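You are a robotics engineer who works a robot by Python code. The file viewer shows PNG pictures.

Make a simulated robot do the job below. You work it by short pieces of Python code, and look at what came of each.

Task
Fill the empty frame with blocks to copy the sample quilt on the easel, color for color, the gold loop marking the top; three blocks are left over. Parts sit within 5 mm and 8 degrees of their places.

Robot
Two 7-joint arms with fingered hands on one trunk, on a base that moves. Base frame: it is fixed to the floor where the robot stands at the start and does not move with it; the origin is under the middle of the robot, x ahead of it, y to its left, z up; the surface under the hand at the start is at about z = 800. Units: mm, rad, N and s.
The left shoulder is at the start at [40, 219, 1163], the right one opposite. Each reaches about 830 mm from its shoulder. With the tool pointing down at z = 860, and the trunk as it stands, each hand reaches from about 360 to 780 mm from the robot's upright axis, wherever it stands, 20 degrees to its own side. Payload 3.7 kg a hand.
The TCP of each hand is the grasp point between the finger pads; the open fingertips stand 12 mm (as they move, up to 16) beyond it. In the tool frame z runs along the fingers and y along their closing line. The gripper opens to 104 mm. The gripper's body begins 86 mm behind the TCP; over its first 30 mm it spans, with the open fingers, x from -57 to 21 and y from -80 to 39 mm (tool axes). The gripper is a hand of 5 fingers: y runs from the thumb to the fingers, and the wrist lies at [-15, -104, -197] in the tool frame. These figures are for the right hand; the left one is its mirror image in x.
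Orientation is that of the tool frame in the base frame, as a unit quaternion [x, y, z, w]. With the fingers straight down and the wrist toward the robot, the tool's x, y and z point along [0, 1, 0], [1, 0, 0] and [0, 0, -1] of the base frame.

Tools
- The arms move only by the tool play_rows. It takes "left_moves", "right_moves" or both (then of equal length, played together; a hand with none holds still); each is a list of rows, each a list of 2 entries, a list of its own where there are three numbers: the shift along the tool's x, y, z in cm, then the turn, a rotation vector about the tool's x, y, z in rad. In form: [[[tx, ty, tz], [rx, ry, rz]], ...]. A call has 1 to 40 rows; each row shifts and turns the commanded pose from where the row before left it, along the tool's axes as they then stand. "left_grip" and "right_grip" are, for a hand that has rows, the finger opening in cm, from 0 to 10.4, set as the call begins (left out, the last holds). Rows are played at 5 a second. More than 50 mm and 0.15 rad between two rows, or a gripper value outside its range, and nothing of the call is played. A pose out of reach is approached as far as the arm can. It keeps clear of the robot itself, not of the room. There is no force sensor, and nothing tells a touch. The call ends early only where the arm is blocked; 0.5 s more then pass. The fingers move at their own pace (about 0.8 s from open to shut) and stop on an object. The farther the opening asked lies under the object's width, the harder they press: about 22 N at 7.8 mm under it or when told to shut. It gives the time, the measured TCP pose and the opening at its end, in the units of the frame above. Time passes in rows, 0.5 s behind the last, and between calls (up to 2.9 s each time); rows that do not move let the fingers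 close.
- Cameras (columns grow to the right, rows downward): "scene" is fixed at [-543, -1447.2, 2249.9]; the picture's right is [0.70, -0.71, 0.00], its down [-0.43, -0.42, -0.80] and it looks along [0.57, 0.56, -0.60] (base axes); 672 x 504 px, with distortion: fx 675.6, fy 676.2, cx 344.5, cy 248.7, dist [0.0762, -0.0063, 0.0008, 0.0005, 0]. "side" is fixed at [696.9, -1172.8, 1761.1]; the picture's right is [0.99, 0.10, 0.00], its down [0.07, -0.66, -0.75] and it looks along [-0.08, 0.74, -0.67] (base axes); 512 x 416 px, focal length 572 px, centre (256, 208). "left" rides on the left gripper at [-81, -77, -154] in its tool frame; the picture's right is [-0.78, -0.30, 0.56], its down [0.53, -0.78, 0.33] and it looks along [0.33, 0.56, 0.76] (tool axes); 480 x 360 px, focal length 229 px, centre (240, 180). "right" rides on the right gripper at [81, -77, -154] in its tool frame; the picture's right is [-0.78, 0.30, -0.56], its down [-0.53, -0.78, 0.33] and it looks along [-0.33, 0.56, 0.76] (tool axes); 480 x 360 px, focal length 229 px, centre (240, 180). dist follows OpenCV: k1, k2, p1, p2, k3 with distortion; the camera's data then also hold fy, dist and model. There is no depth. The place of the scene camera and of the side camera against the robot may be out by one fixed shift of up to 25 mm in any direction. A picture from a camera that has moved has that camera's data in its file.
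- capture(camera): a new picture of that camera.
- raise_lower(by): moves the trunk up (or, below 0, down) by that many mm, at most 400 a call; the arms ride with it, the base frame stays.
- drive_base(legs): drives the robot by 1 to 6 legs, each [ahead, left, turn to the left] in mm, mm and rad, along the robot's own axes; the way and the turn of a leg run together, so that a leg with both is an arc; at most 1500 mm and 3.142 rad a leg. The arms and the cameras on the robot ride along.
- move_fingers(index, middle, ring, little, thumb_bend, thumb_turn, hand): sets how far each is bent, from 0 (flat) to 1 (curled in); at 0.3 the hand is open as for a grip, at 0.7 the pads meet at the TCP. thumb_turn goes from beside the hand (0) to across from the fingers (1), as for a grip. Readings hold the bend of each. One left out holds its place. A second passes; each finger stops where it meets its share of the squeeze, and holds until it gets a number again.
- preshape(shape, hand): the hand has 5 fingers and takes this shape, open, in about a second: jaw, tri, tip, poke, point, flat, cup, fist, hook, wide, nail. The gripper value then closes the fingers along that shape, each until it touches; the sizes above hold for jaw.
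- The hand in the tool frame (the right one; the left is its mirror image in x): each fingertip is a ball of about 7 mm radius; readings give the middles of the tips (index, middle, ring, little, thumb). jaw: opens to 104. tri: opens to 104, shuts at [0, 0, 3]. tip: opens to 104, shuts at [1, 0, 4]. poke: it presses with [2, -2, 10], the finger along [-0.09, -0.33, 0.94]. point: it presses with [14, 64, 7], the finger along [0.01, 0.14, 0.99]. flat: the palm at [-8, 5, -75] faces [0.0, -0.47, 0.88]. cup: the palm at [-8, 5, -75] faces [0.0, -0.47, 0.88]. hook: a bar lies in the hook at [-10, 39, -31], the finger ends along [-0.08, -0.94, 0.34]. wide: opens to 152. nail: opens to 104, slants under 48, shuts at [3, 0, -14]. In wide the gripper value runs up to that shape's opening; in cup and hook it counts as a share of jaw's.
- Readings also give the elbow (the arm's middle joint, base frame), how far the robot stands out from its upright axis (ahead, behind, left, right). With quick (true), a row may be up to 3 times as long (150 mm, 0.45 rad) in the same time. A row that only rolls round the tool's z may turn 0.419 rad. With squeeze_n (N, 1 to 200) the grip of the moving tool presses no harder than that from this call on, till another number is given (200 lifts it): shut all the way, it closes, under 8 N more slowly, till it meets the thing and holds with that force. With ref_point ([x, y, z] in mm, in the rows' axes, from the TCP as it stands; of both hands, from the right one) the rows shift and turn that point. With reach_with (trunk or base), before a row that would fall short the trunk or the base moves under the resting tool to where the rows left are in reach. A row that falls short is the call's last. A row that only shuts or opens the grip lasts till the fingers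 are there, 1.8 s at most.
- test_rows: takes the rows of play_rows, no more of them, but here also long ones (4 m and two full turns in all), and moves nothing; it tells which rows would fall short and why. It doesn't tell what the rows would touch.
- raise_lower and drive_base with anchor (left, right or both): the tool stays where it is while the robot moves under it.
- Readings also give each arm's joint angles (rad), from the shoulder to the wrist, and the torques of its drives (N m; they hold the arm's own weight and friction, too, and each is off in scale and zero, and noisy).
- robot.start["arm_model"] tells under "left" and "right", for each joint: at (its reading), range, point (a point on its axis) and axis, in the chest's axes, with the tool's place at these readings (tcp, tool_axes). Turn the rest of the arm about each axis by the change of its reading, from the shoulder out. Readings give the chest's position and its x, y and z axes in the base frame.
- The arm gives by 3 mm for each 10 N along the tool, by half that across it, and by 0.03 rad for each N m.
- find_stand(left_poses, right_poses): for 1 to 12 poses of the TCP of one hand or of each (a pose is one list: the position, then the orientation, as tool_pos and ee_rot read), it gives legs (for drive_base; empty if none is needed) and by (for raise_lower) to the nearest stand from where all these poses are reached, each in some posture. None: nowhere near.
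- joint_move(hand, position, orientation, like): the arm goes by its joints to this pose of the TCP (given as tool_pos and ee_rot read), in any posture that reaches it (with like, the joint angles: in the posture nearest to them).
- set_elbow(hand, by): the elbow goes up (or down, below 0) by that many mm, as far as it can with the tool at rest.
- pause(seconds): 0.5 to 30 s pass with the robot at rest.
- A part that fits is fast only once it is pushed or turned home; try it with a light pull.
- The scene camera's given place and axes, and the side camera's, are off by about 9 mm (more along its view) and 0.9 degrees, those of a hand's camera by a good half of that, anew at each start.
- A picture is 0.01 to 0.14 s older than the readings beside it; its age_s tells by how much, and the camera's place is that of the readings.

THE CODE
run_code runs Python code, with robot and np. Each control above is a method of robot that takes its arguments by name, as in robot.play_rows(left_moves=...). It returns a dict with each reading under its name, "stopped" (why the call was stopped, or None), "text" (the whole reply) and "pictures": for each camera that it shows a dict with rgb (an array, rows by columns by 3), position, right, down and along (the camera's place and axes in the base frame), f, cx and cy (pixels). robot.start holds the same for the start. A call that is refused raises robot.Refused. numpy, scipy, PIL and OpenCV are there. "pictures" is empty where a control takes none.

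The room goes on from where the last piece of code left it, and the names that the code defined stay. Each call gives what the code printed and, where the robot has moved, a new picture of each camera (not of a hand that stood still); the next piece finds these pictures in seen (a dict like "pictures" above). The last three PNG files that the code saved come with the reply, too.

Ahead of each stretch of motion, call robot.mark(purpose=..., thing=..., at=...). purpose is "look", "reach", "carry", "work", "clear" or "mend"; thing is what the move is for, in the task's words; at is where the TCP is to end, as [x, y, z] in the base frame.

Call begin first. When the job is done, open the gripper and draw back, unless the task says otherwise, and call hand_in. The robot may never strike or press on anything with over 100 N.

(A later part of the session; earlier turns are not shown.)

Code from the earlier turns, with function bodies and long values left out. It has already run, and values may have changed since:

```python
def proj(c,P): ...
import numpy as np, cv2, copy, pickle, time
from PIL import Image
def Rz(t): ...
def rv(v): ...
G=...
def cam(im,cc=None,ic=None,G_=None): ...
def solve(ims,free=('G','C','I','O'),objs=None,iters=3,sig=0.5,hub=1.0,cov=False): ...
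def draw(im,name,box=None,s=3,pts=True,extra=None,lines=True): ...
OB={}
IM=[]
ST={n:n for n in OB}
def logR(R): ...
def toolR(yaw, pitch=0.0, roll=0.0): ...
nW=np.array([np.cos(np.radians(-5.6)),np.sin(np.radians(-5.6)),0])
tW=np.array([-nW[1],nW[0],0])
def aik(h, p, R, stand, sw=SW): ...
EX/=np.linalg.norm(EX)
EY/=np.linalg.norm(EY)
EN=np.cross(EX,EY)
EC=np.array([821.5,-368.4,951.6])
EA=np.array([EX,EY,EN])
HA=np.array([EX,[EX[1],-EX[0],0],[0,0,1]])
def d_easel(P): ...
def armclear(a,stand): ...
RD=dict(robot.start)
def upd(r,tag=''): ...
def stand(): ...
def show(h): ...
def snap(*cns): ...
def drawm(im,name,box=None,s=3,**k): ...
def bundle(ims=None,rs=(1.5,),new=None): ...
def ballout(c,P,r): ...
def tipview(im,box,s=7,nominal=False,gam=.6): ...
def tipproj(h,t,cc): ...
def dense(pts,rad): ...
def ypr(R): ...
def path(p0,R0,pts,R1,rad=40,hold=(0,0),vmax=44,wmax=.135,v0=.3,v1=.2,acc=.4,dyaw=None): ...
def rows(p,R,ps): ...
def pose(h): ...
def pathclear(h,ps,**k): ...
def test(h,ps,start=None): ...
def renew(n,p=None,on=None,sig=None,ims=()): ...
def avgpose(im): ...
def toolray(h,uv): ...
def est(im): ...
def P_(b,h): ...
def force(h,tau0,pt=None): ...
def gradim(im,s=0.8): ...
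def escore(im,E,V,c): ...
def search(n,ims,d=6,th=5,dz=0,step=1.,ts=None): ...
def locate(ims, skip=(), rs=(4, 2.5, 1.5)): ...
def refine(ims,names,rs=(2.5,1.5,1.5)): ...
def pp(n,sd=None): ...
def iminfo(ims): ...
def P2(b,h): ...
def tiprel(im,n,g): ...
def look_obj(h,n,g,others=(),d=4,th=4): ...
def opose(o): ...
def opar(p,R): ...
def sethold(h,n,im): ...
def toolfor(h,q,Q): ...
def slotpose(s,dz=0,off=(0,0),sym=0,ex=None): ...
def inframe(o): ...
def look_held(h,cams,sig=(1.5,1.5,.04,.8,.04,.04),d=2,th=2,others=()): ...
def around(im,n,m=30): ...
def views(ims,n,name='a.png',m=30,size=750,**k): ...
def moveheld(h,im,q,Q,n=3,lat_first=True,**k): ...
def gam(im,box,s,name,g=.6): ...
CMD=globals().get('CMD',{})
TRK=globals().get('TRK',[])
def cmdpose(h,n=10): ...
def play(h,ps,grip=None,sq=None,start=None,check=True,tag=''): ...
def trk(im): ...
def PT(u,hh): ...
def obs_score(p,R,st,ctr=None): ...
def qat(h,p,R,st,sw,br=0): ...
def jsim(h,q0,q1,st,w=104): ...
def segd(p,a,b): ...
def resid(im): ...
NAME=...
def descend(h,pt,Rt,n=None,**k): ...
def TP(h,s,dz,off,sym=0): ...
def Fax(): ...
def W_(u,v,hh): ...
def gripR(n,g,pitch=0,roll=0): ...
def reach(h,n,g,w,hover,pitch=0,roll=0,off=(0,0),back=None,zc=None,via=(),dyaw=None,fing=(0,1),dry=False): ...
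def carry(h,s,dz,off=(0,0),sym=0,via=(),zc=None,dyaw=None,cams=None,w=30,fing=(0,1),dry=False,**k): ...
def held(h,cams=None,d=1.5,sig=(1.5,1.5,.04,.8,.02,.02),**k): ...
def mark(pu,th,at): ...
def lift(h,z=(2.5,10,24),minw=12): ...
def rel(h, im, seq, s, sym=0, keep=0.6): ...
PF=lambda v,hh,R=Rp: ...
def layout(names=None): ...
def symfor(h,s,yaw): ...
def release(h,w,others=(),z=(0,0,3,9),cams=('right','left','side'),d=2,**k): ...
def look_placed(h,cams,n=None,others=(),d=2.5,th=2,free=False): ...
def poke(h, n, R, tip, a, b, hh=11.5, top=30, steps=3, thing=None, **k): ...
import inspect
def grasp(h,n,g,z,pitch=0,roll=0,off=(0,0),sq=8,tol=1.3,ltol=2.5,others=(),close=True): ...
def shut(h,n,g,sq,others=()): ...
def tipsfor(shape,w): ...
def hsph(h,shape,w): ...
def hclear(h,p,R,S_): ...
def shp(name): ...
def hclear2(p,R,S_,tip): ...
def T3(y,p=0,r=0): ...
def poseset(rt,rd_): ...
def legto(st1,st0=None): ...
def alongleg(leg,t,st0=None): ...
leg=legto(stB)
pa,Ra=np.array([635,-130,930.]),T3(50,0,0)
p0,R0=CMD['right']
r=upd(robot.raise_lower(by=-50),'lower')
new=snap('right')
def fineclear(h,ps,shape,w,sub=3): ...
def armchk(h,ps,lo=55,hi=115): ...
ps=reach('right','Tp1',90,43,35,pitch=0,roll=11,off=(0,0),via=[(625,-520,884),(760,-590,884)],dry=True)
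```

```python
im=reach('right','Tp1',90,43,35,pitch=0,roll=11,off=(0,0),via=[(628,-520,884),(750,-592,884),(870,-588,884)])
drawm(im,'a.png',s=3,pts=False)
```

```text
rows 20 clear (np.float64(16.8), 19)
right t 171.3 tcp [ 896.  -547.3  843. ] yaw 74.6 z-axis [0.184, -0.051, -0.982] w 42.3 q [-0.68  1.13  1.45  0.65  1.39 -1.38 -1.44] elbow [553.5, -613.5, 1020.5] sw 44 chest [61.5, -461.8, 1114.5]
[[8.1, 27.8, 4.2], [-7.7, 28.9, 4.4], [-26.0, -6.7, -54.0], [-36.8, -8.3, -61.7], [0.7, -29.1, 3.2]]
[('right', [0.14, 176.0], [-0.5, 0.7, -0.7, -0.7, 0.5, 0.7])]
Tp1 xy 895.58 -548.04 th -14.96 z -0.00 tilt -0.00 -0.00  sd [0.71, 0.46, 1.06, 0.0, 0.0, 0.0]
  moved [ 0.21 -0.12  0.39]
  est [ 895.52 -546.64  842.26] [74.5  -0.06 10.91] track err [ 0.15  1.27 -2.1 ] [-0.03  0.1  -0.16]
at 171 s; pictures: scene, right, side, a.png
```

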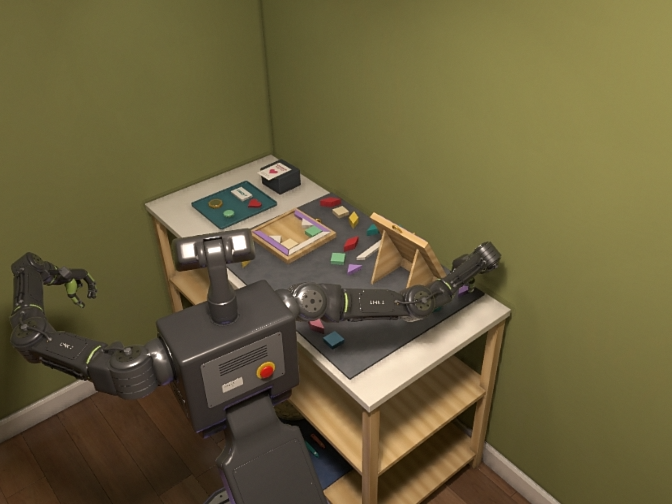

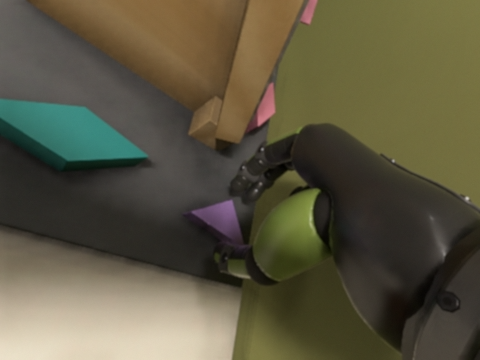

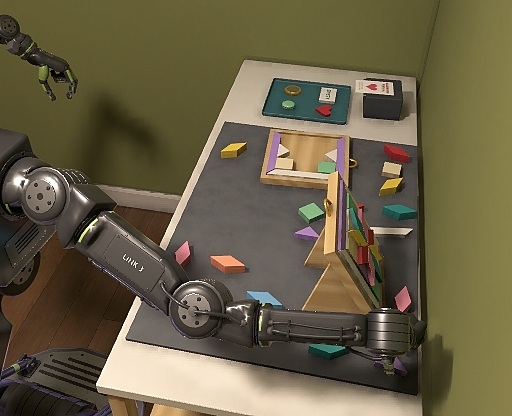

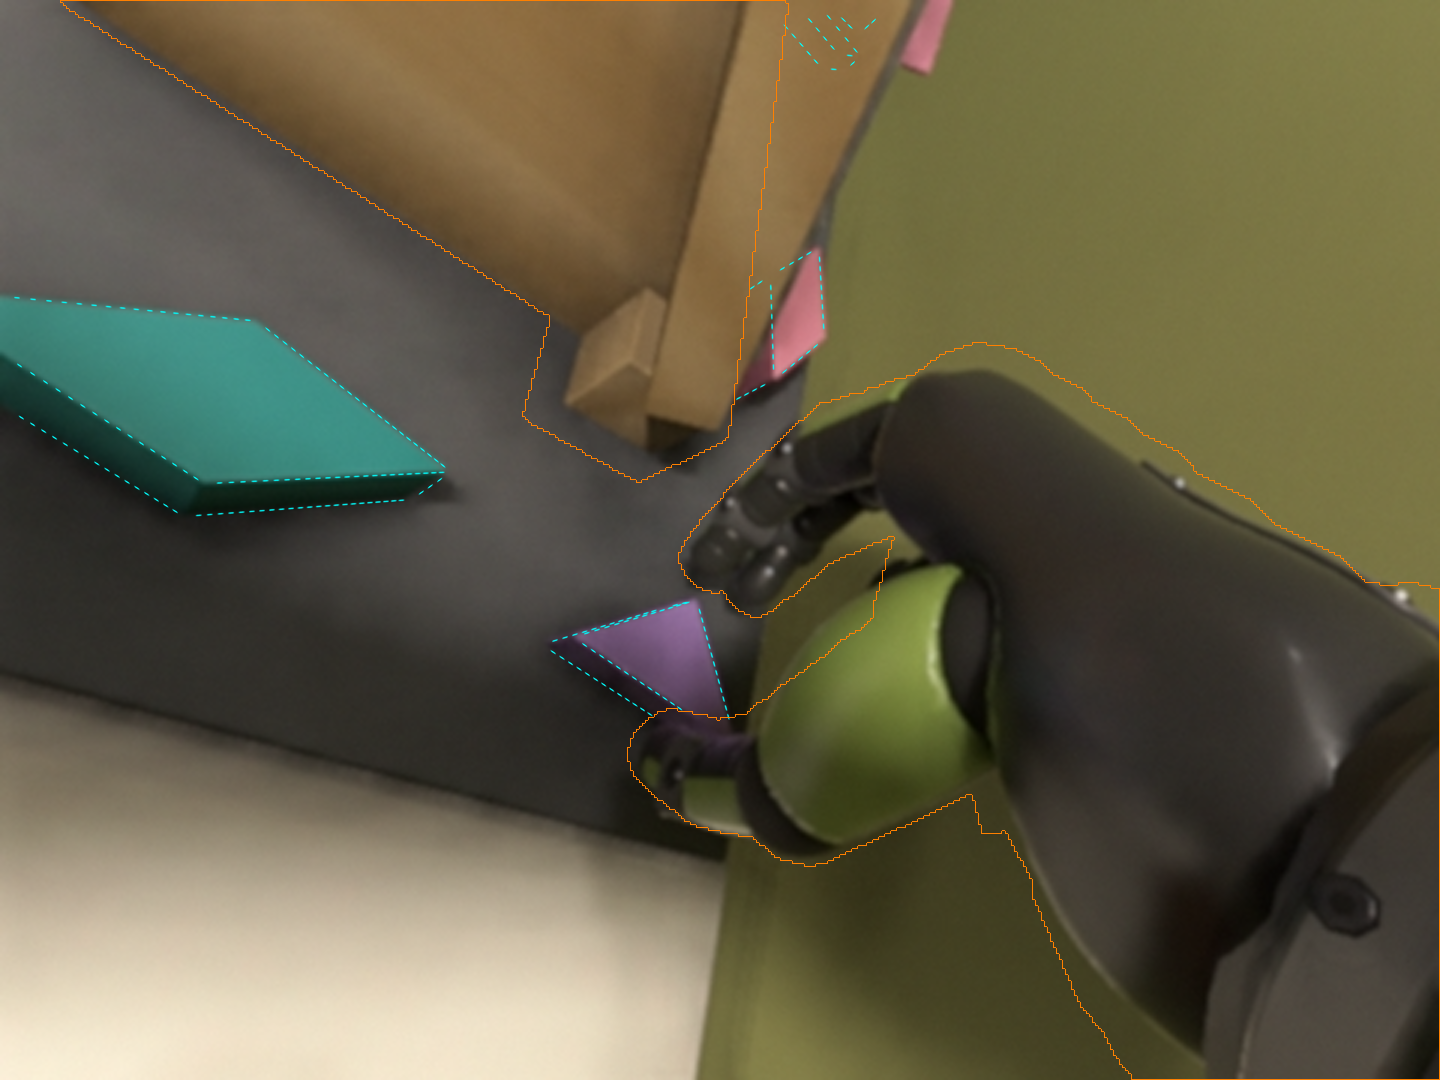

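```python
def grasp(h,n,g,z,pitch=0,roll=0,off=(0,0),sq=8,tol=1.3,ltol=2.5,others=(),close=True,pre=.5):
    o=OB[ST[n]]['p']; R=gripR(n,g,pitch,roll); c=np.r_[o[:2],G['zt']+z]+Rz(o[2]+np.radians(g))@np.r_[off,0]
    tau=np.array(RD[h+'_joint torques']); descend(h,c-pre*TRK[-1][3],R)
    im=look_obj(h,n,g,d=1,th=1); trk(im); o=OB[ST[n]]['p']; c=np.r_[o[:2],G['zt']+z]+Rz(o[2]+np.radians(g))@np.r_[off,0]
    e=est(im)[0]-c; print('  force',force(h,tau)[0])
    el=e@Rz(o[2]+np.radians(g))
    if abs(e[2])>tol or abs(el[1])>ltol:
        p0,R0=CMD[h]; q=p0-e*.8; play(h,[(q,R0),(q,R0)]); im=look_obj(h,n,g,d=1,th=1); trk(im)
    if not close: return im
    return shut(h,n,g,sq,others)
im=grasp('right','Tp1',90,15.4,pitch=0,roll=11,off=(0.5,.5),sq=6,ltol=2.5,pre=.6)
views([im],'Tp1','v1.png',m=60)
```

```text
[('right', [0.16, 173.0], [-1.2, -0.5, -0.7, -0.6, 0.3, 0.9])]
Tp1 xy 895.66 -548.02 th -14.99 z -0.00 tilt -0.00 -0.00  sd [0.75, 0.45, 1.09, 0.0, 0.0, 0.0]
est [ 893.69 -547.48  824.55] [75.04 -0.2  10.87] tips (along pinch, left, up) [[27.8, 9.2, 9.4], [28.9, -6.4, 12.2], [-29.1, 2.1, 12.0]]
  est [ 893.69 -547.48  824.55] [75.04 -0.2  10.87] track err [-1.44  0.71 -1.48] [-0.15  0.17 -0.04]
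  force [-1.28 -1.54  1.28]
right t 173.7 tcp [ 895.  -547.2  825.1] yaw 75.0 z-axis [0.182, -0.05, -0.982] w 22.9 q [-0.63  1.13  1.4   0.6   1.4  -1.36 -1.48] elbow [551.8, -607.0, 1017.5] sw 44 chest [61.6, -461.8, 1114.5]
[[9.1, 15.8, 3.4], [-7.6, 18.0, 4.5], [-24.9, -6.8, -56.8], [-35.8, -9.4, -63.8], [-1.5, -19.7, 2.6]]
[('right', [0.14, 161.0], [-1.2, -0.4, -0.7, -0.6, 0.3, 0.9])]
Tp1 xy 895.28 -551.55 th -14.99 z -0.00 tilt -0.00 -0.00  sd [0.96, 1.15, 2.46, 0.0, 0.0, 0.0]
est [ 893.84 -547.61  824.39] [75.01 -0.2  10.85] tips (along pinch, left, up) [[19.2, 10.7, 9.9], [21.4, -5.9, 12.0], [-16.3, 0.5, 12.8]]
  in hand [ 0.46 -3.38 15.22]
at 174 s; pictures: scene, right, side, v1.png
```

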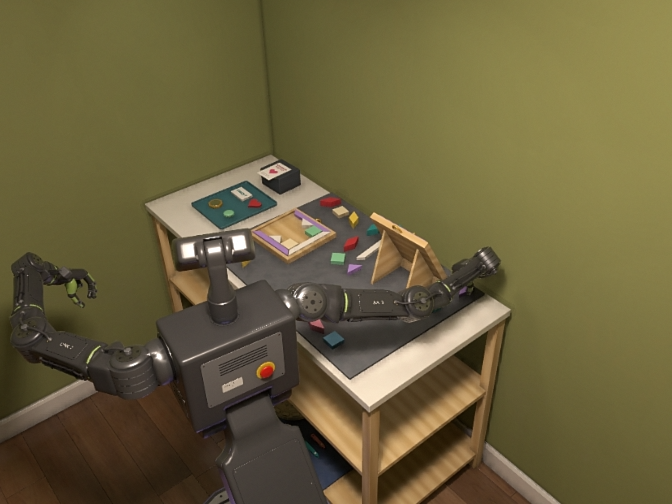

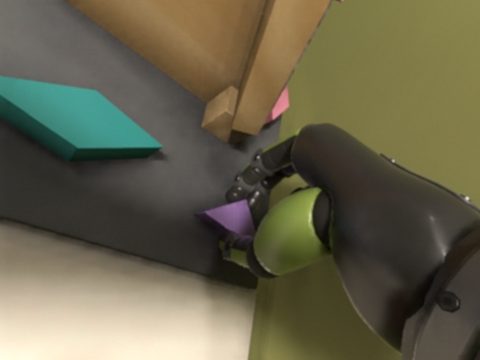

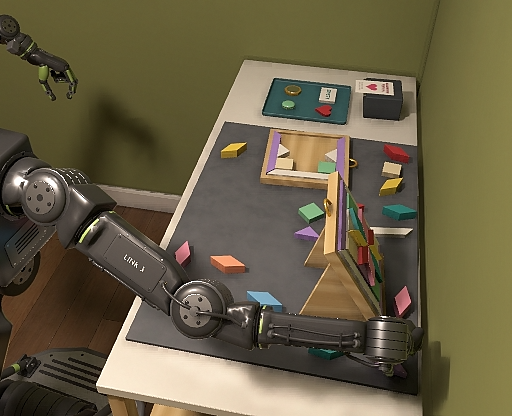

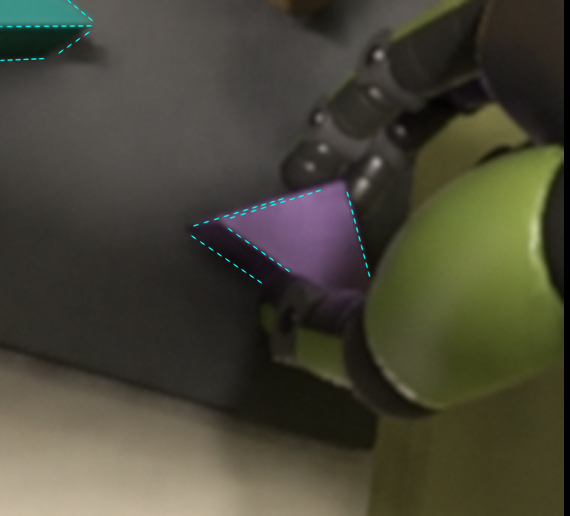

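```python
lift('right',minw=17)
via=[(865,-592),(750,-596),(628,-520),(632,-230)]
ps=carry('right','Tright',21,off=(0,4),via=via,zc=882,dry=True); print(fineclear('right',ps,'tri',22)); armchk('right',ps)
if fineclear('right',ps,'tri',22)[0].min()>8:
    new=carry('right','Tright',21,off=(0,4),via=via,zc=882,cams=('right','side'),sig=(1.5,1.5,.04,.5,.015,.015))
    layout(['Sg1','Sc1','Bw1'])
```

```text
width 22.3 [[7.9, 16.1, 3.5], [-8.9, 16.5, 3.6]] [-1.5, -19.7, 2.6]
rows 24 clear (np.float64(18.9), 0) 35 to [706.01  21.5  860.51] [88.27 -0.2  10.85]
every row is in reach
right fingertips at the last pose, as now bent (base frame): [[698.0, 38.0, 856.0], [715.0, 38.0, 859.0], [717.0, 15.0, 930.0], [727.0, 14.0, 936.0], [705.0, 1.0, 858.0]]
(array([20. , 23.2]), array([0., 0.]))
[(590, 59), (587, 61), (578, 76), (548, 112), (511, 123), (471, 114), (430, 101), (389, 91), (351, 86), (325, 91), (314, 85), (312, 76), (315, 68), (324, 68), (339, 70), (362, 74), (391, 80), (424, 81), (458, 76), (494, 74), (531, 78), (557, 88), (564, 89), (565, 89)]
rows 24 clear (np.float64(18.9), 0) 35 to [706.01  21.5  860.51] [88.27 -0.2  10.85]
right t 180.5 tcp [706.2  21.3 860.5] yaw 88.4 z-axis [0.185, -0.007, -0.983] w 20.1 q [ 0.95  0.8  -0.38  0.96  0.91 -1.17 -0.48] elbow [541.9, -335.4, 997.1] sw 44 chest [60.9, -459.6, 1114.2]
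[[7.9, 16.1, 3.5], [-8.9, 16.5, 3.6], [-25.0, -5.3, -65.6], [-36.8, -6.2, -70.4], [-0.1, -19.3, 3.0]]
[('right', [0.32, 454.0], [0.5, 0.1, -1.0, -0.4, 1.5, 1.6]), ('side', [0.16, 376.0], [0.0, 0.0, 0.0, 0.0, 0.0, 0.0])]
Tp1 xy 708.40 18.92 th -2.03 z 844.49 tilt 0.04 0.21  sd [0.88, 0.62, 1.39, 0.47, 0.8, 0.84]
  vs predicted [-0.52  1.01 -0.5   0.02 -0.05 -0.  ]
  est [706.66  21.38 859.51] [88.45 -0.12 10.64] track err [ 0.65 -0.12 -1.  ] [0.09 0.21 0.2 ]
  in hand [ 1.   -2.38 15.1 ]
  bottom [[32.0, -74.4, 19.9], [0.2, -42.3, 20.0], [-32.0, -74.1, 20.1]]
Sg1 [[32.5, -78.4], [78.2, -79.2], [78.9, -33.6], [33.3, -32.8]]
Sc1 [[-79.6, -79.0], [-33.9, -78.9], [-34.0, -33.2], [-79.7, -33.3]]
Bw1 [[101.1, -101.4], [79.5, -79.7], [-77.6, -79.4], [-99.3, -101.0]]
at 181 s; pictures: scene, right, side, v1.png
```

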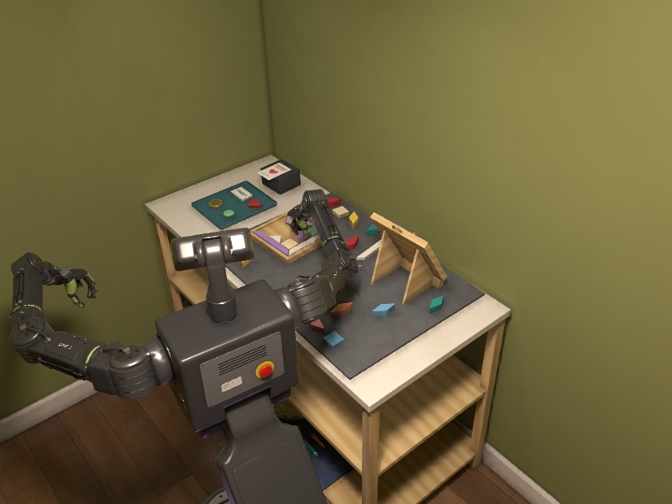

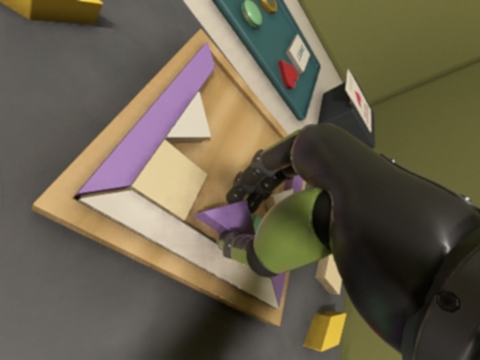

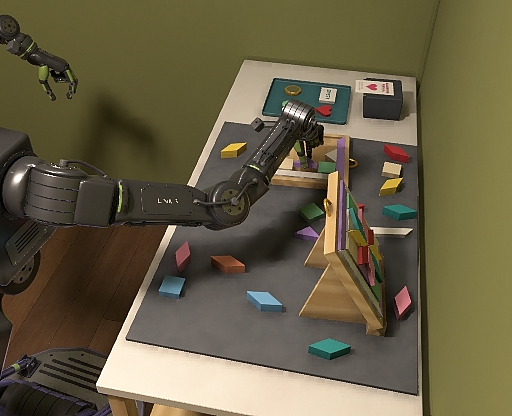

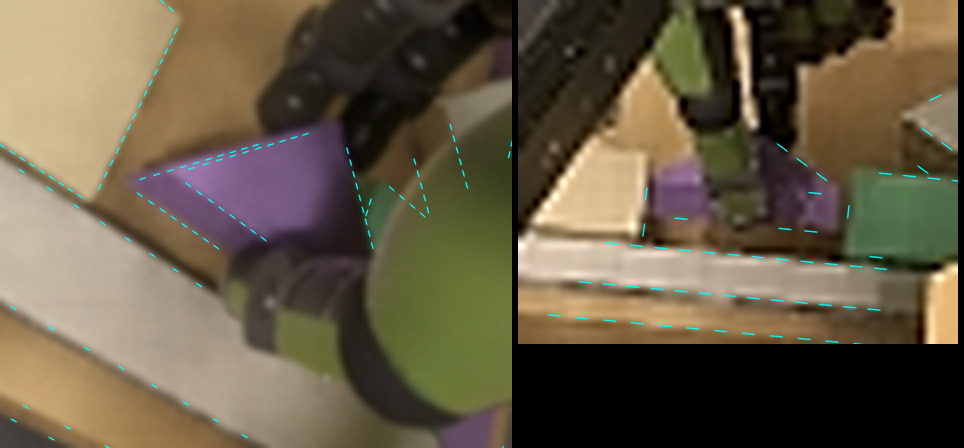

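```python
k=ST['Tp1']; im=new[0]
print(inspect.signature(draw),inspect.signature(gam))
search('Tp1',new,4,6); OB[k]['p0'][:3]=OB[k]['p'][:3]; OB[k]['sig']=np.array([3,3,.08,.6,.03,.03]); sd=refine(new,['Tp1'],rs=(2.,1.5)); pp('Tp1',sd)
a=draw(im,None,(180,180,280,260),9,pts=False); b=cv2.resize(im['c']['rgb'][180:260,180:280],None,fx=9,fy=9,interpolation=cv2.INTER_CUBIC); b=(255*(b/255.)**.6).astype(np.uint8)
Image.fromarray(np.hstack([a,b])).save('a.png')
a=draw(new[1],None,(275,135,335,185),14,pts=False); b=cv2.resize(new[1]['c']['rgb'][135:185,275:335],None,fx=14,fy=14,interpolation=cv2.INTER_CUBIC)
Image.fromarray(np.hstack([a,b])).save('b.png'); V=inframe(OB[k]); print(V[3:].round(1))
```

```text
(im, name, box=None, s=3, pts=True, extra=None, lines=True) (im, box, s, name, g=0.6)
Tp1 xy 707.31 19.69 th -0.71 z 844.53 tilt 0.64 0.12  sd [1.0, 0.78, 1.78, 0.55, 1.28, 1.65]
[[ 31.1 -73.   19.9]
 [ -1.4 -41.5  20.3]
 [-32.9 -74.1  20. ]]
at 181 s; pictures: a.png, b.png
```

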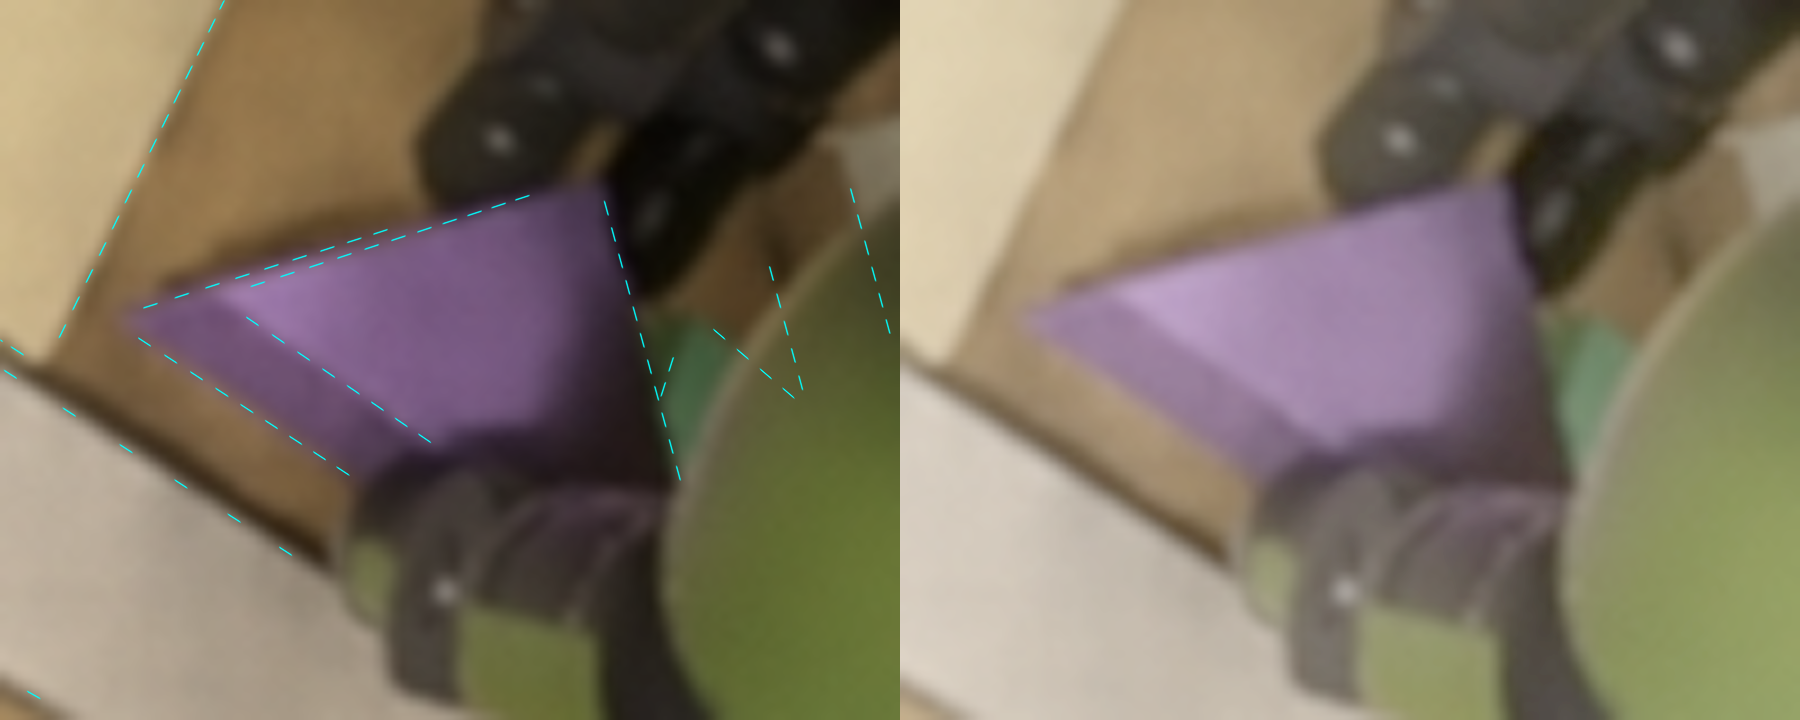

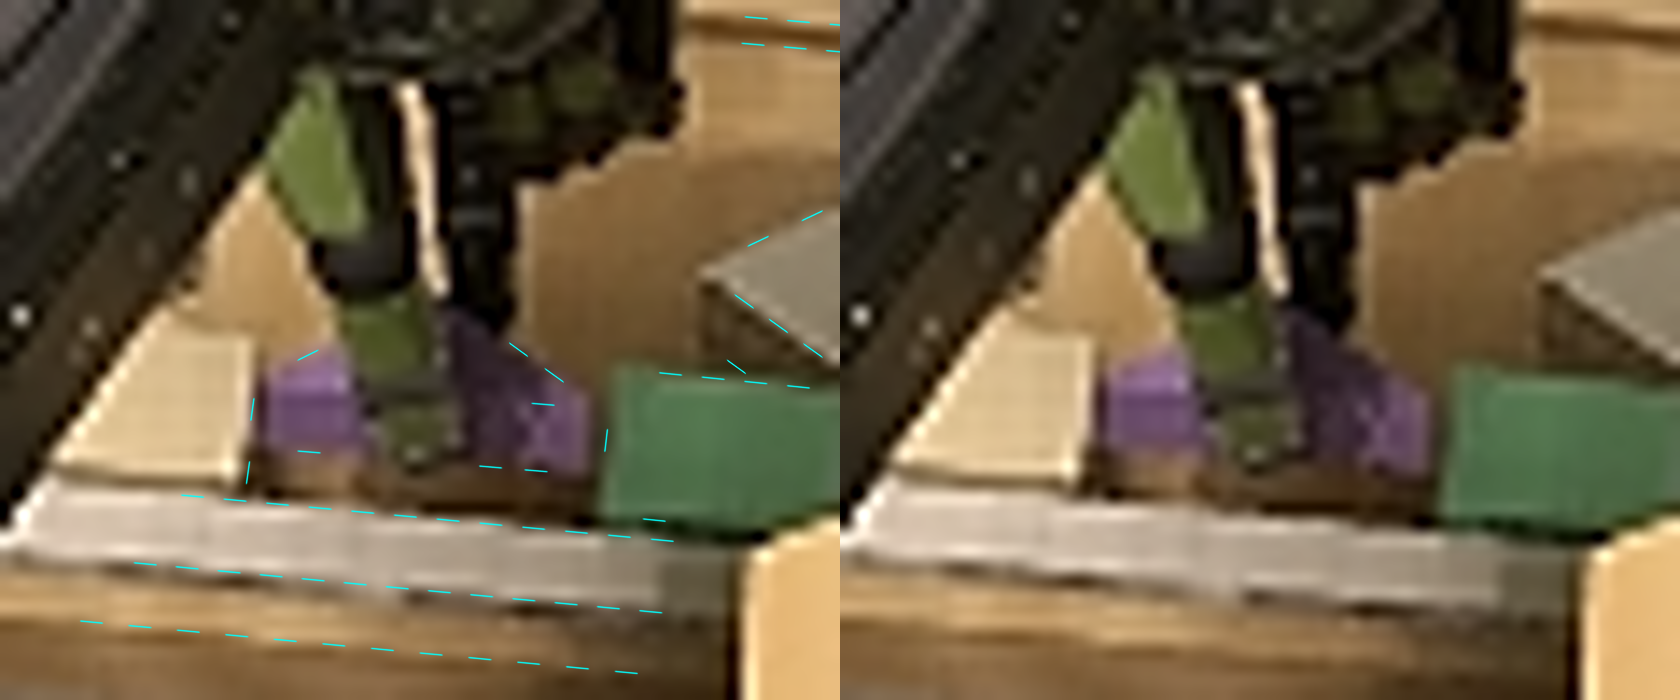

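```python
sethold('right','Tp1',new[0])
ps=rel('right',new[0],[(17,(-.5,3.5)),(13.5,(-.5,2.5)),(10.5,(-.5,1.5)),(9.5,(-.5,.7))],'Tright',keep=.7)
tau=np.array(RD['right_joint torques'])
play('right',ps); print(force('right',tau)[0]); new=held('right',cams=('right','side'),sig=(2,2,.05,.5,.02,.02))
```

```text
[-0.14 -0.17 -0.21]
[('right', [0.28, 416.0], [0.5, 0.6, -0.7, 0.4, 1.6, 1.6]), ('side', [0.16, 368.0], [0.0, 0.0, 0.0, 0.0, 0.0, 0.0])]
Tp1 xy 707.02 14.42 th 0.02 z 834.20 tilt -0.21 -0.00  sd [1.09, 0.74, 1.65, 0.48, 1.09, 1.12]
  vs predicted [ 0.2  -0.64  1.77  0.01 -0.03 -0.2 ]
  est [706.24  16.98 849.14] [87.57 -0.96 10.58] track err [-0.39  0.33 -0.5 ] [-0.09  0.41  0.18]
  in hand [ 1.87 -2.28 14.88]
  bottom [[31.1, -77.8, 9.8], [-1.8, -46.8, 9.6], [-32.8, -79.8, 9.8]]
at 182 s; pictures: scene, right, side, v1.png
```

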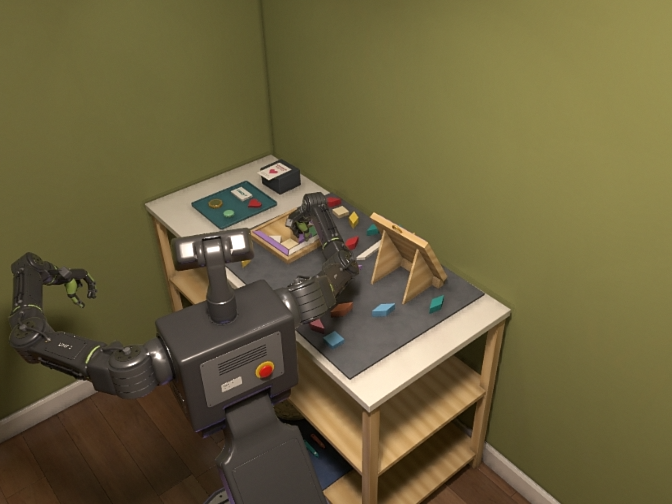

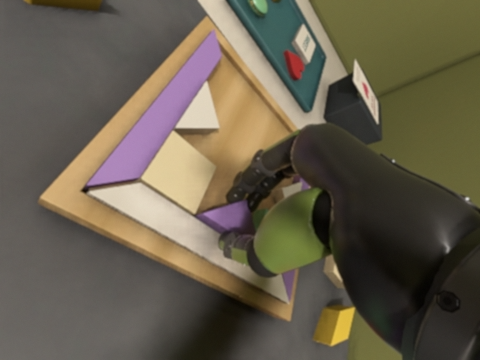

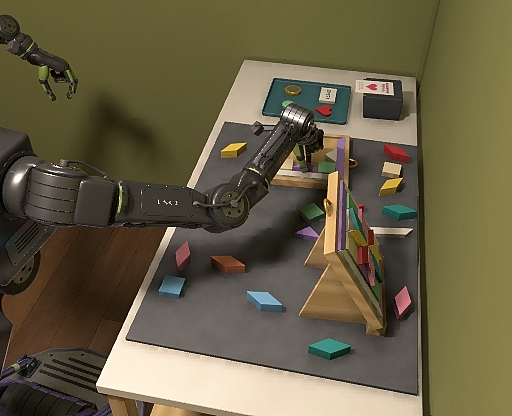

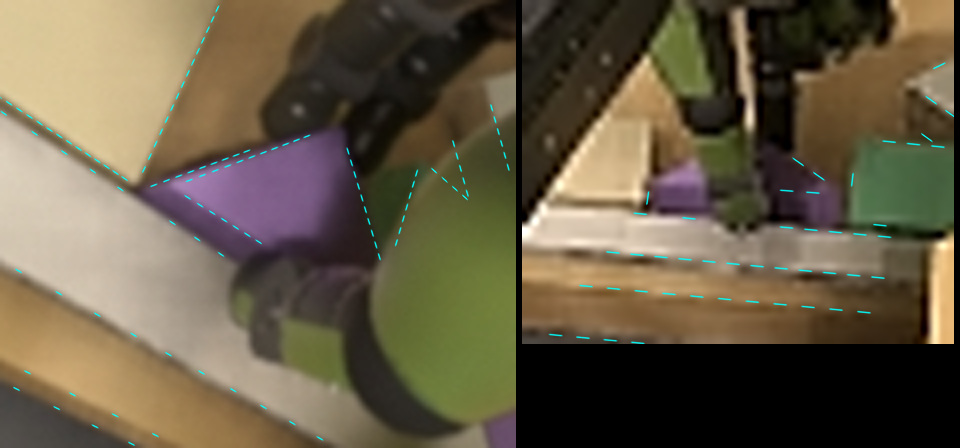

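```python
new=release('right',38,cams=('right','side'),d=3)
```

```text
right t 183.4 tcp [706.7  17.  857.5] yaw 87.3 z-axis [0.185, -0.024, -0.982] w 37.8 q [ 0.94  0.8  -0.38  0.97  0.9  -1.18 -0.46] elbow [542.1, -339.0, 997.0] sw 44 chest [60.9, -459.7, 1114.2]
[('right', [0.3, 426.0], [0.9, 0.4, -0.2, 0.8, 1.5, 1.1]), ('side', [0.15, 368.0], [0.0, 0.0, 0.0, 0.0, 0.0, 0.0])]
Tp1 xy 708.90 16.15 th 0.34 z 0.00 tilt 0.00 0.00  sd [0.72, 0.39, 1.26, 0.0, 0.0, 0.0]
Tp1 [[33.0, -75.9], [-0.1, -45.1], [-31.0, -78.2]]
  est [707.58  17.36 857.32] [87.56 -0.9  10.62] track err [ 0.95  0.7  -1.31] [-0.03  0.37  0.18]
at 183 s; pictures: scene, right, side, v1.png
```

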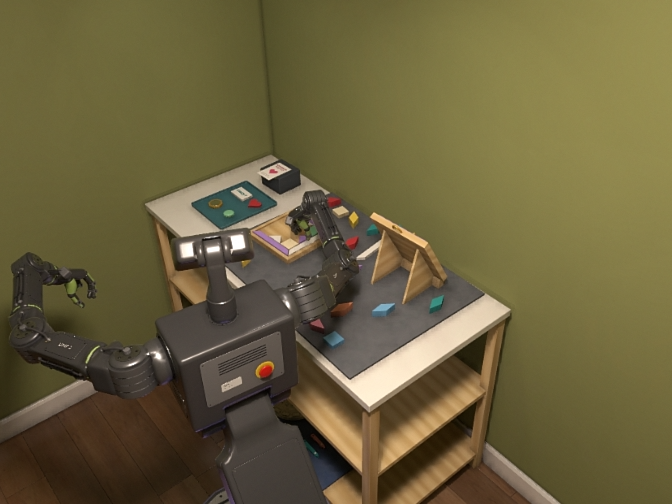

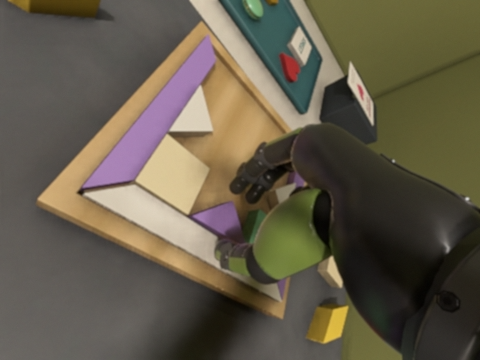

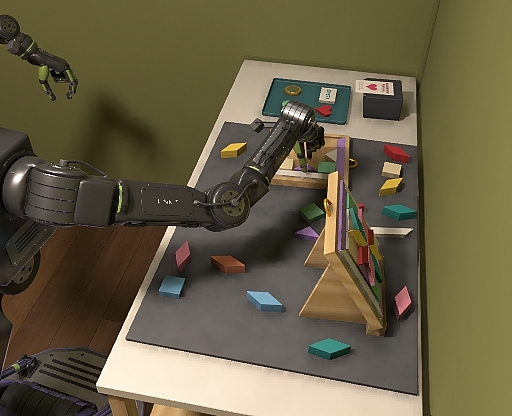

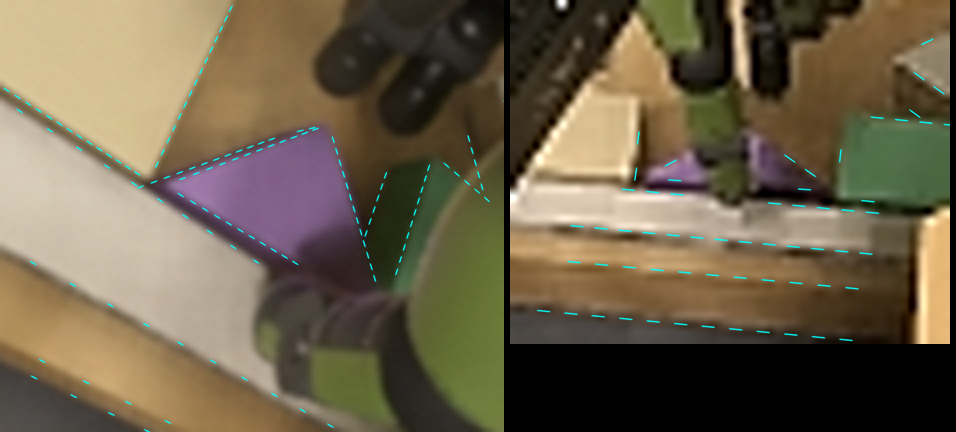

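```python
ft=np.array(RD['right_fingertips']); print(ft); tip=ft[:2].mean(0); R=toolR(Fax()[2]+np.pi/2,np.radians(-12),np.radians(9))
print(aik('right',W_(0,-47,11)-R@tip,R,stand())['d'])
poke('right','Tp1',R,tip,(-.6,-38.5),(-1.0,-47.0),hh=11.8,top=28)
new=look_placed('right',('right','side'),n='Tp1'); trk(new[0]); views(new,'Tp1','v1.png',size=700)
p_,R_=est(new[0]); print('tips',(p_+np.array(RD['right_fingertips'])[[0,1,4]]@R_.T-Fax()[0])@Fax()[1])
```

```text
[[  8.6  26.    4. ]
 [ -8.8  25.3   3.6]
 [-24.6  -6.6 -55.1]
 [-36.7  -8.2 -62. ]
 [ -0.2 -26.6   2.9]]
590.8308607626691
right t 185.4 tcp [705.5  12.2 844.2] yaw 86.4 z-axis [0.142, -0.21, -0.967] w 37.8 q [ 1.11  0.71 -0.48  0.72  0.82 -1.3  -0.52] elbow [530.0, -299.5, 1023.1] sw 44 chest [60.9, -459.4, 1114.2]
  force [ 1.14  0.12 -0.68]
[('right', [0.33, 382.0], [-0.1, 1.1, 0.1, 0.9, 1.3, 1.1]), ('side', [0.15, 381.0], [0.0, 0.0, 0.0, 0.0, 0.0, 0.0])]
Tp1 xy 706.92 15.20 th 0.48 z 0.00 tilt -0.00 -0.00  sd [0.3, 0.23, 0.72, 0.0, 0.0, 0.0]
Tp1 [[31.1, -76.8], [-2.1, -46.1], [-32.9, -79.3]]
  est [705.44  13.29 844.28] [ 88.34 -11.95   8.82] track err [-0.16  1.98 -0.93] [0.05 0.18 0.07]
tips [[ -9.84 -44.72   9.28]
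 [  7.27 -45.31  12.48]
 [ -2.92 -95.95  22.46]]
at 185 s; pictures: scene, right, side, v1.png
```

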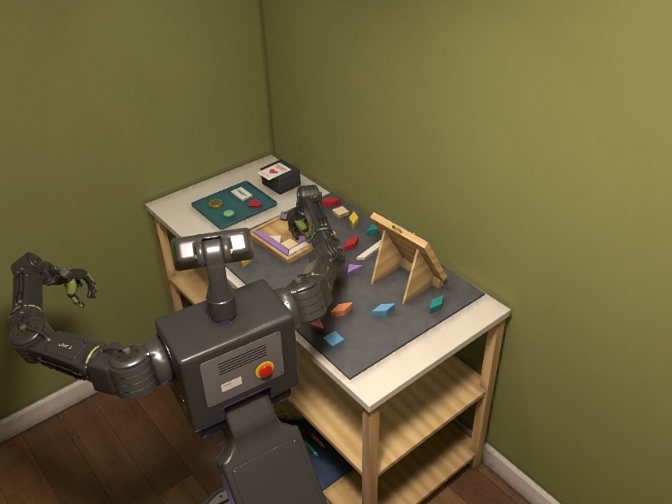

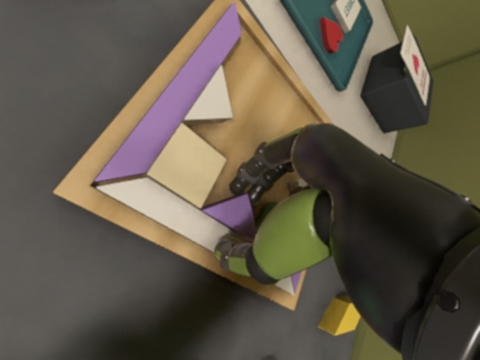

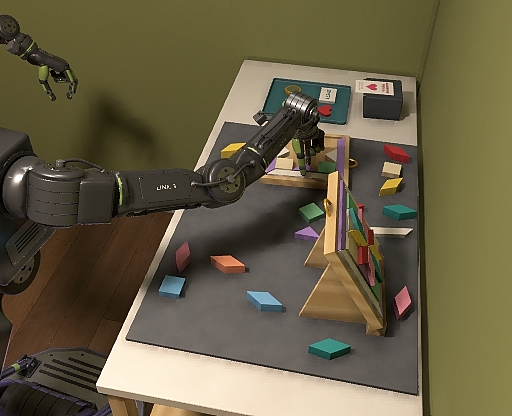

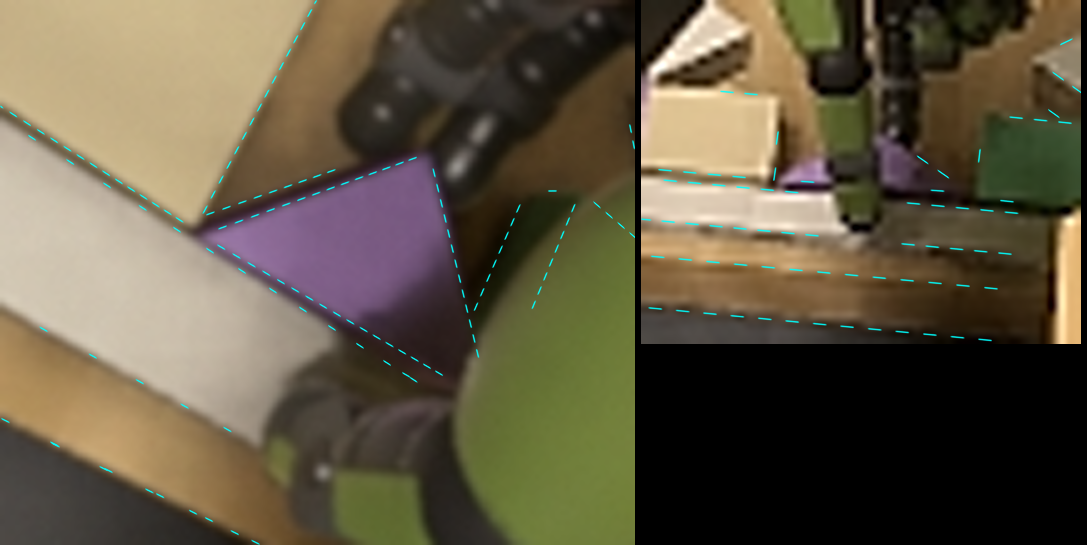

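```python
p0,R0=CMD['right']; d=Fax()[1]@np.array([1.0,-2.3,0.4]); tau=np.array(RD['right_joint torques']); play('right',[(p0+d*.7,R0),(p0+d,R0)]); print(force('right',tau)[0])
new=look_placed('right',('right','side'),n='Tp1'); trk(new[0]); views(new,'Tp1','v1.png',size=700)
p_,R_=est(new[0]); print('tips',(p_+np.array(RD['right_fingertips'])[[0,1,4]]@R_.T-Fax()[0])@Fax()[1])
```

```text
[-0.02  0.52  0.25]
[('right', [0.34, 345.0], [-0.0, 1.1, -0.6, 1.1, 1.6, 1.9]), ('side', [0.15, 378.0], [0.0, 0.0, 0.0, 0.0, 0.0, 0.0])]
Tp1 xy 707.18 14.02 th -2.29 z -0.00 tilt -0.00 0.00  sd [0.62, 0.34, 1.04, 0.0, 0.0, 0.0]
Tp1 [[30.9, -79.5], [-0.8, -47.2], [-33.1, -78.9]]
  est [705.96   9.85 845.64] [ 88.32 -11.93   8.84] track err [-0.57  0.87  0.04] [0.07 0.15 0.05]
tips [[ -9.2  -48.14  10.66]
 [  7.91 -48.73  13.86]
 [ -2.3  -99.37  23.82]]
at 186 s; pictures: scene, side, v1.png
```

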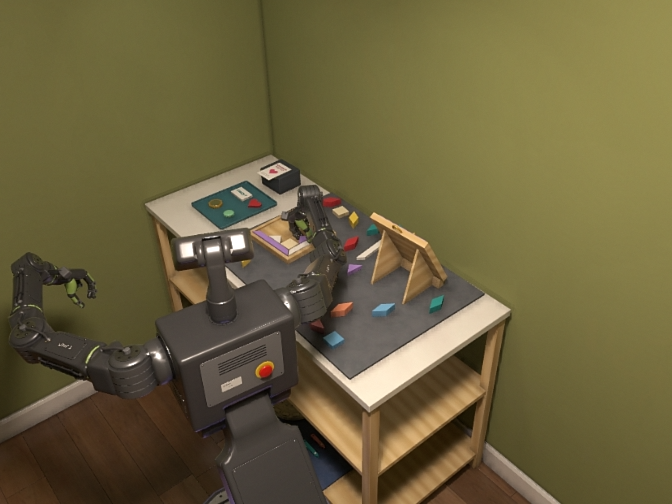

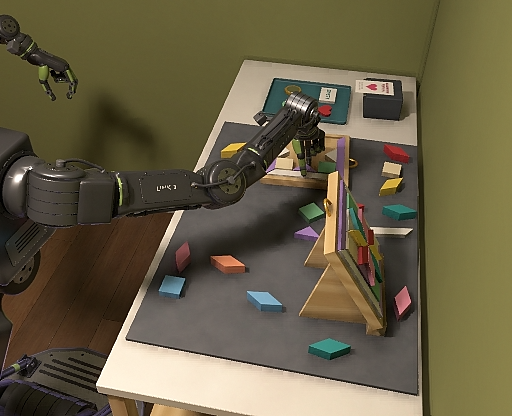

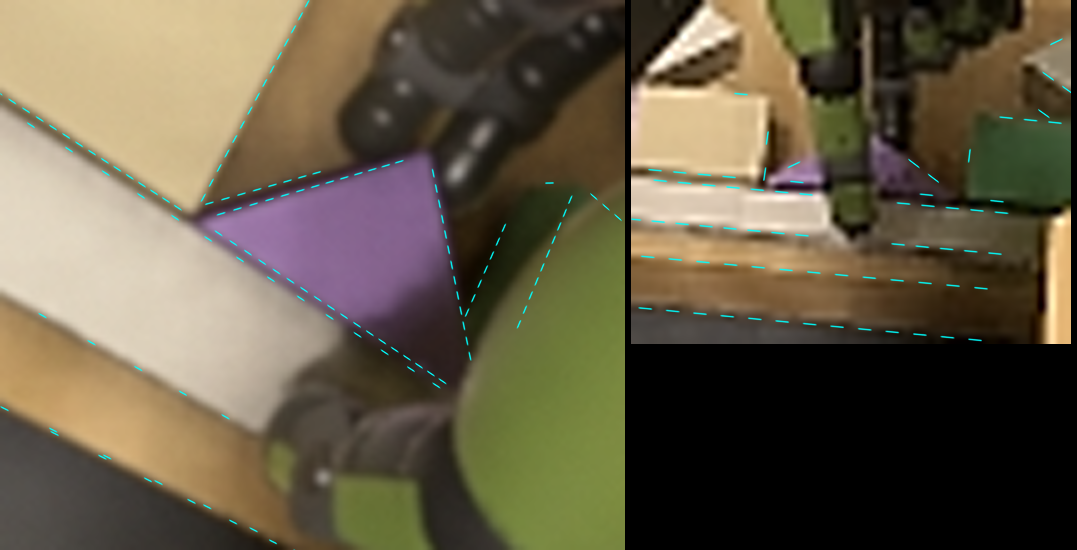

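```python
cand=[i for i in IM if i['cam']=='right' and abs(i['tcp'][0]-895)<4 and abs(i['tcp'][1]+547)<4]
print([(i['tcp'].round(1)) for i in cand])
def ray(im,u,v):
    c=cam(im); d=c['along']+c['right']*(u-c['cx'])/c['f']+c['down']*(v-c['cy'])/c['f']; return c['position'],d/np.linalg.norm(d)
def onplane(im,u,v,n,dd):
    C,d=ray(im,u,v); return C+d*(dd-C@n)/(d@n)
im=cand[0]
for uv in [(720,430),(648,415),(745,0),(912,0),(568,403),(648,450),(650,370),(905,65),(930,72)]:
    u,v=(uv[0]+.5)/3-.5,(uv[1]+.5)/3-.5; P=onplane(im,u,v,EX,EC@EX-114); print(uv,P.round(1),((P-EC)@EA.T).round(1),'on mat',onplane(im,u,v,np.array([0,0,1.]),G['zt']).round(1))
print(EN,EY)
def boxlines(a,im,c0,A,hw,col=(0,255,255),s=3):
    sg=np.array([[i,j,k] for i in(-1,1) for j in(-1,1) for k in(-1,1)]); V=c0+(sg*hw)@A; c=cam(im)
    for i in range(8):
        for j in range(i):
            if np.abs(sg[i]-sg[j]).sum()==2:
                P=V[i]+np.linspace(0,1,60)[:,None]*(V[j]-V[i]); P=P[(P-c['position'])@c['along']>15]
                for q in (proj(c,P)+.5)*s-.5 if len(P) else []: 
                    if abs(q).max()<4000: cv2.circle(a,(int(round(q[0])),int(round(q[1]))),1,col,-1)
a=cv2.resize(im['c']['rgb'],None,fx=3,fy=3,interpolation=cv2.INTER_CUBIC)
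boxlines(a,im,EC-8*EN,EA,[114,114,14]); boxlines(a,im,np.array([867,-375.,826]),HA,[108,19,18],(255,255,0)); Image.fromarray(a).save('a.png')
sd_=new[1]; a=cv2.resize(sd_['c']['rgb'],None,fx=7,fy=7,interpolation=cv2.INTER_CUBIC)
boxlines(a,sd_,EC-8*EN,EA,[114,114,14],s=7); boxlines(a,sd_,np.array([867,-375.,826]),HA,[108,19,18],(255,255,0),s=7); boxlines(a,sd_,nW*1015+tW*-300+[0,0,900],np.array([nW,tW,[0,0,1]]),[0,300,91],(255,0,0),s=7); Image.fromarray(a[1150:2850,2000:3300]).save('b.png')
```

```text
[array([ 896. , -547.3,  843. ]), array([ 894.9, -547. ,  825.2]), array([ 895. , -547.2,  825.1])]
(720, 430) [ 878.1 -490.1  853.3] [-114.  -112.4    2.3] on mat [ 915.  -452.9  809.4]
(648, 415) [ 861.3 -489.8  842.2] [-114.  -113.8  -17.8] on mat [ 882.5 -464.3  809.4]
(745, 0) [ 807.3 -488.9  931.1] [-114.    -9.9  -21. ] on mat [ 895.3 -207.3  809.4]
(912, 0) [ 822.4 -489.1  947.6] [-114.    -2.9    0.3] on mat [1051.1   12.1  809.4]
(568, 403) [ 844.4 -489.5  828.2] [-114.  -117.6  -39.4] on mat [ 853.3 -476.2  809.4]
(648, 450) [ 872.7 -490.   827.9] [-114.  -131.8  -14.9] on mat [ 885.  -476.9  809.4]
(650, 370) [ 849.5 -489.6  857.8] [-114.   -94.4  -20.4] on mat [ 880.  -446.9  809.4]
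(905, 65) [ 828.9 -489.2  942.5] [-114.   -10.5    3.4] on mat [1041.3  -79.7  809.4]
(930, 72) [ 832.1 -489.3  944.6] [-114.   -10.3    7.2] on mat [1075.6  -45.8  809.4]
[ 0.87 -0.01  0.49] [-0.49  0.01  0.87]
at 186 s; pictures: a.png, b.png
```

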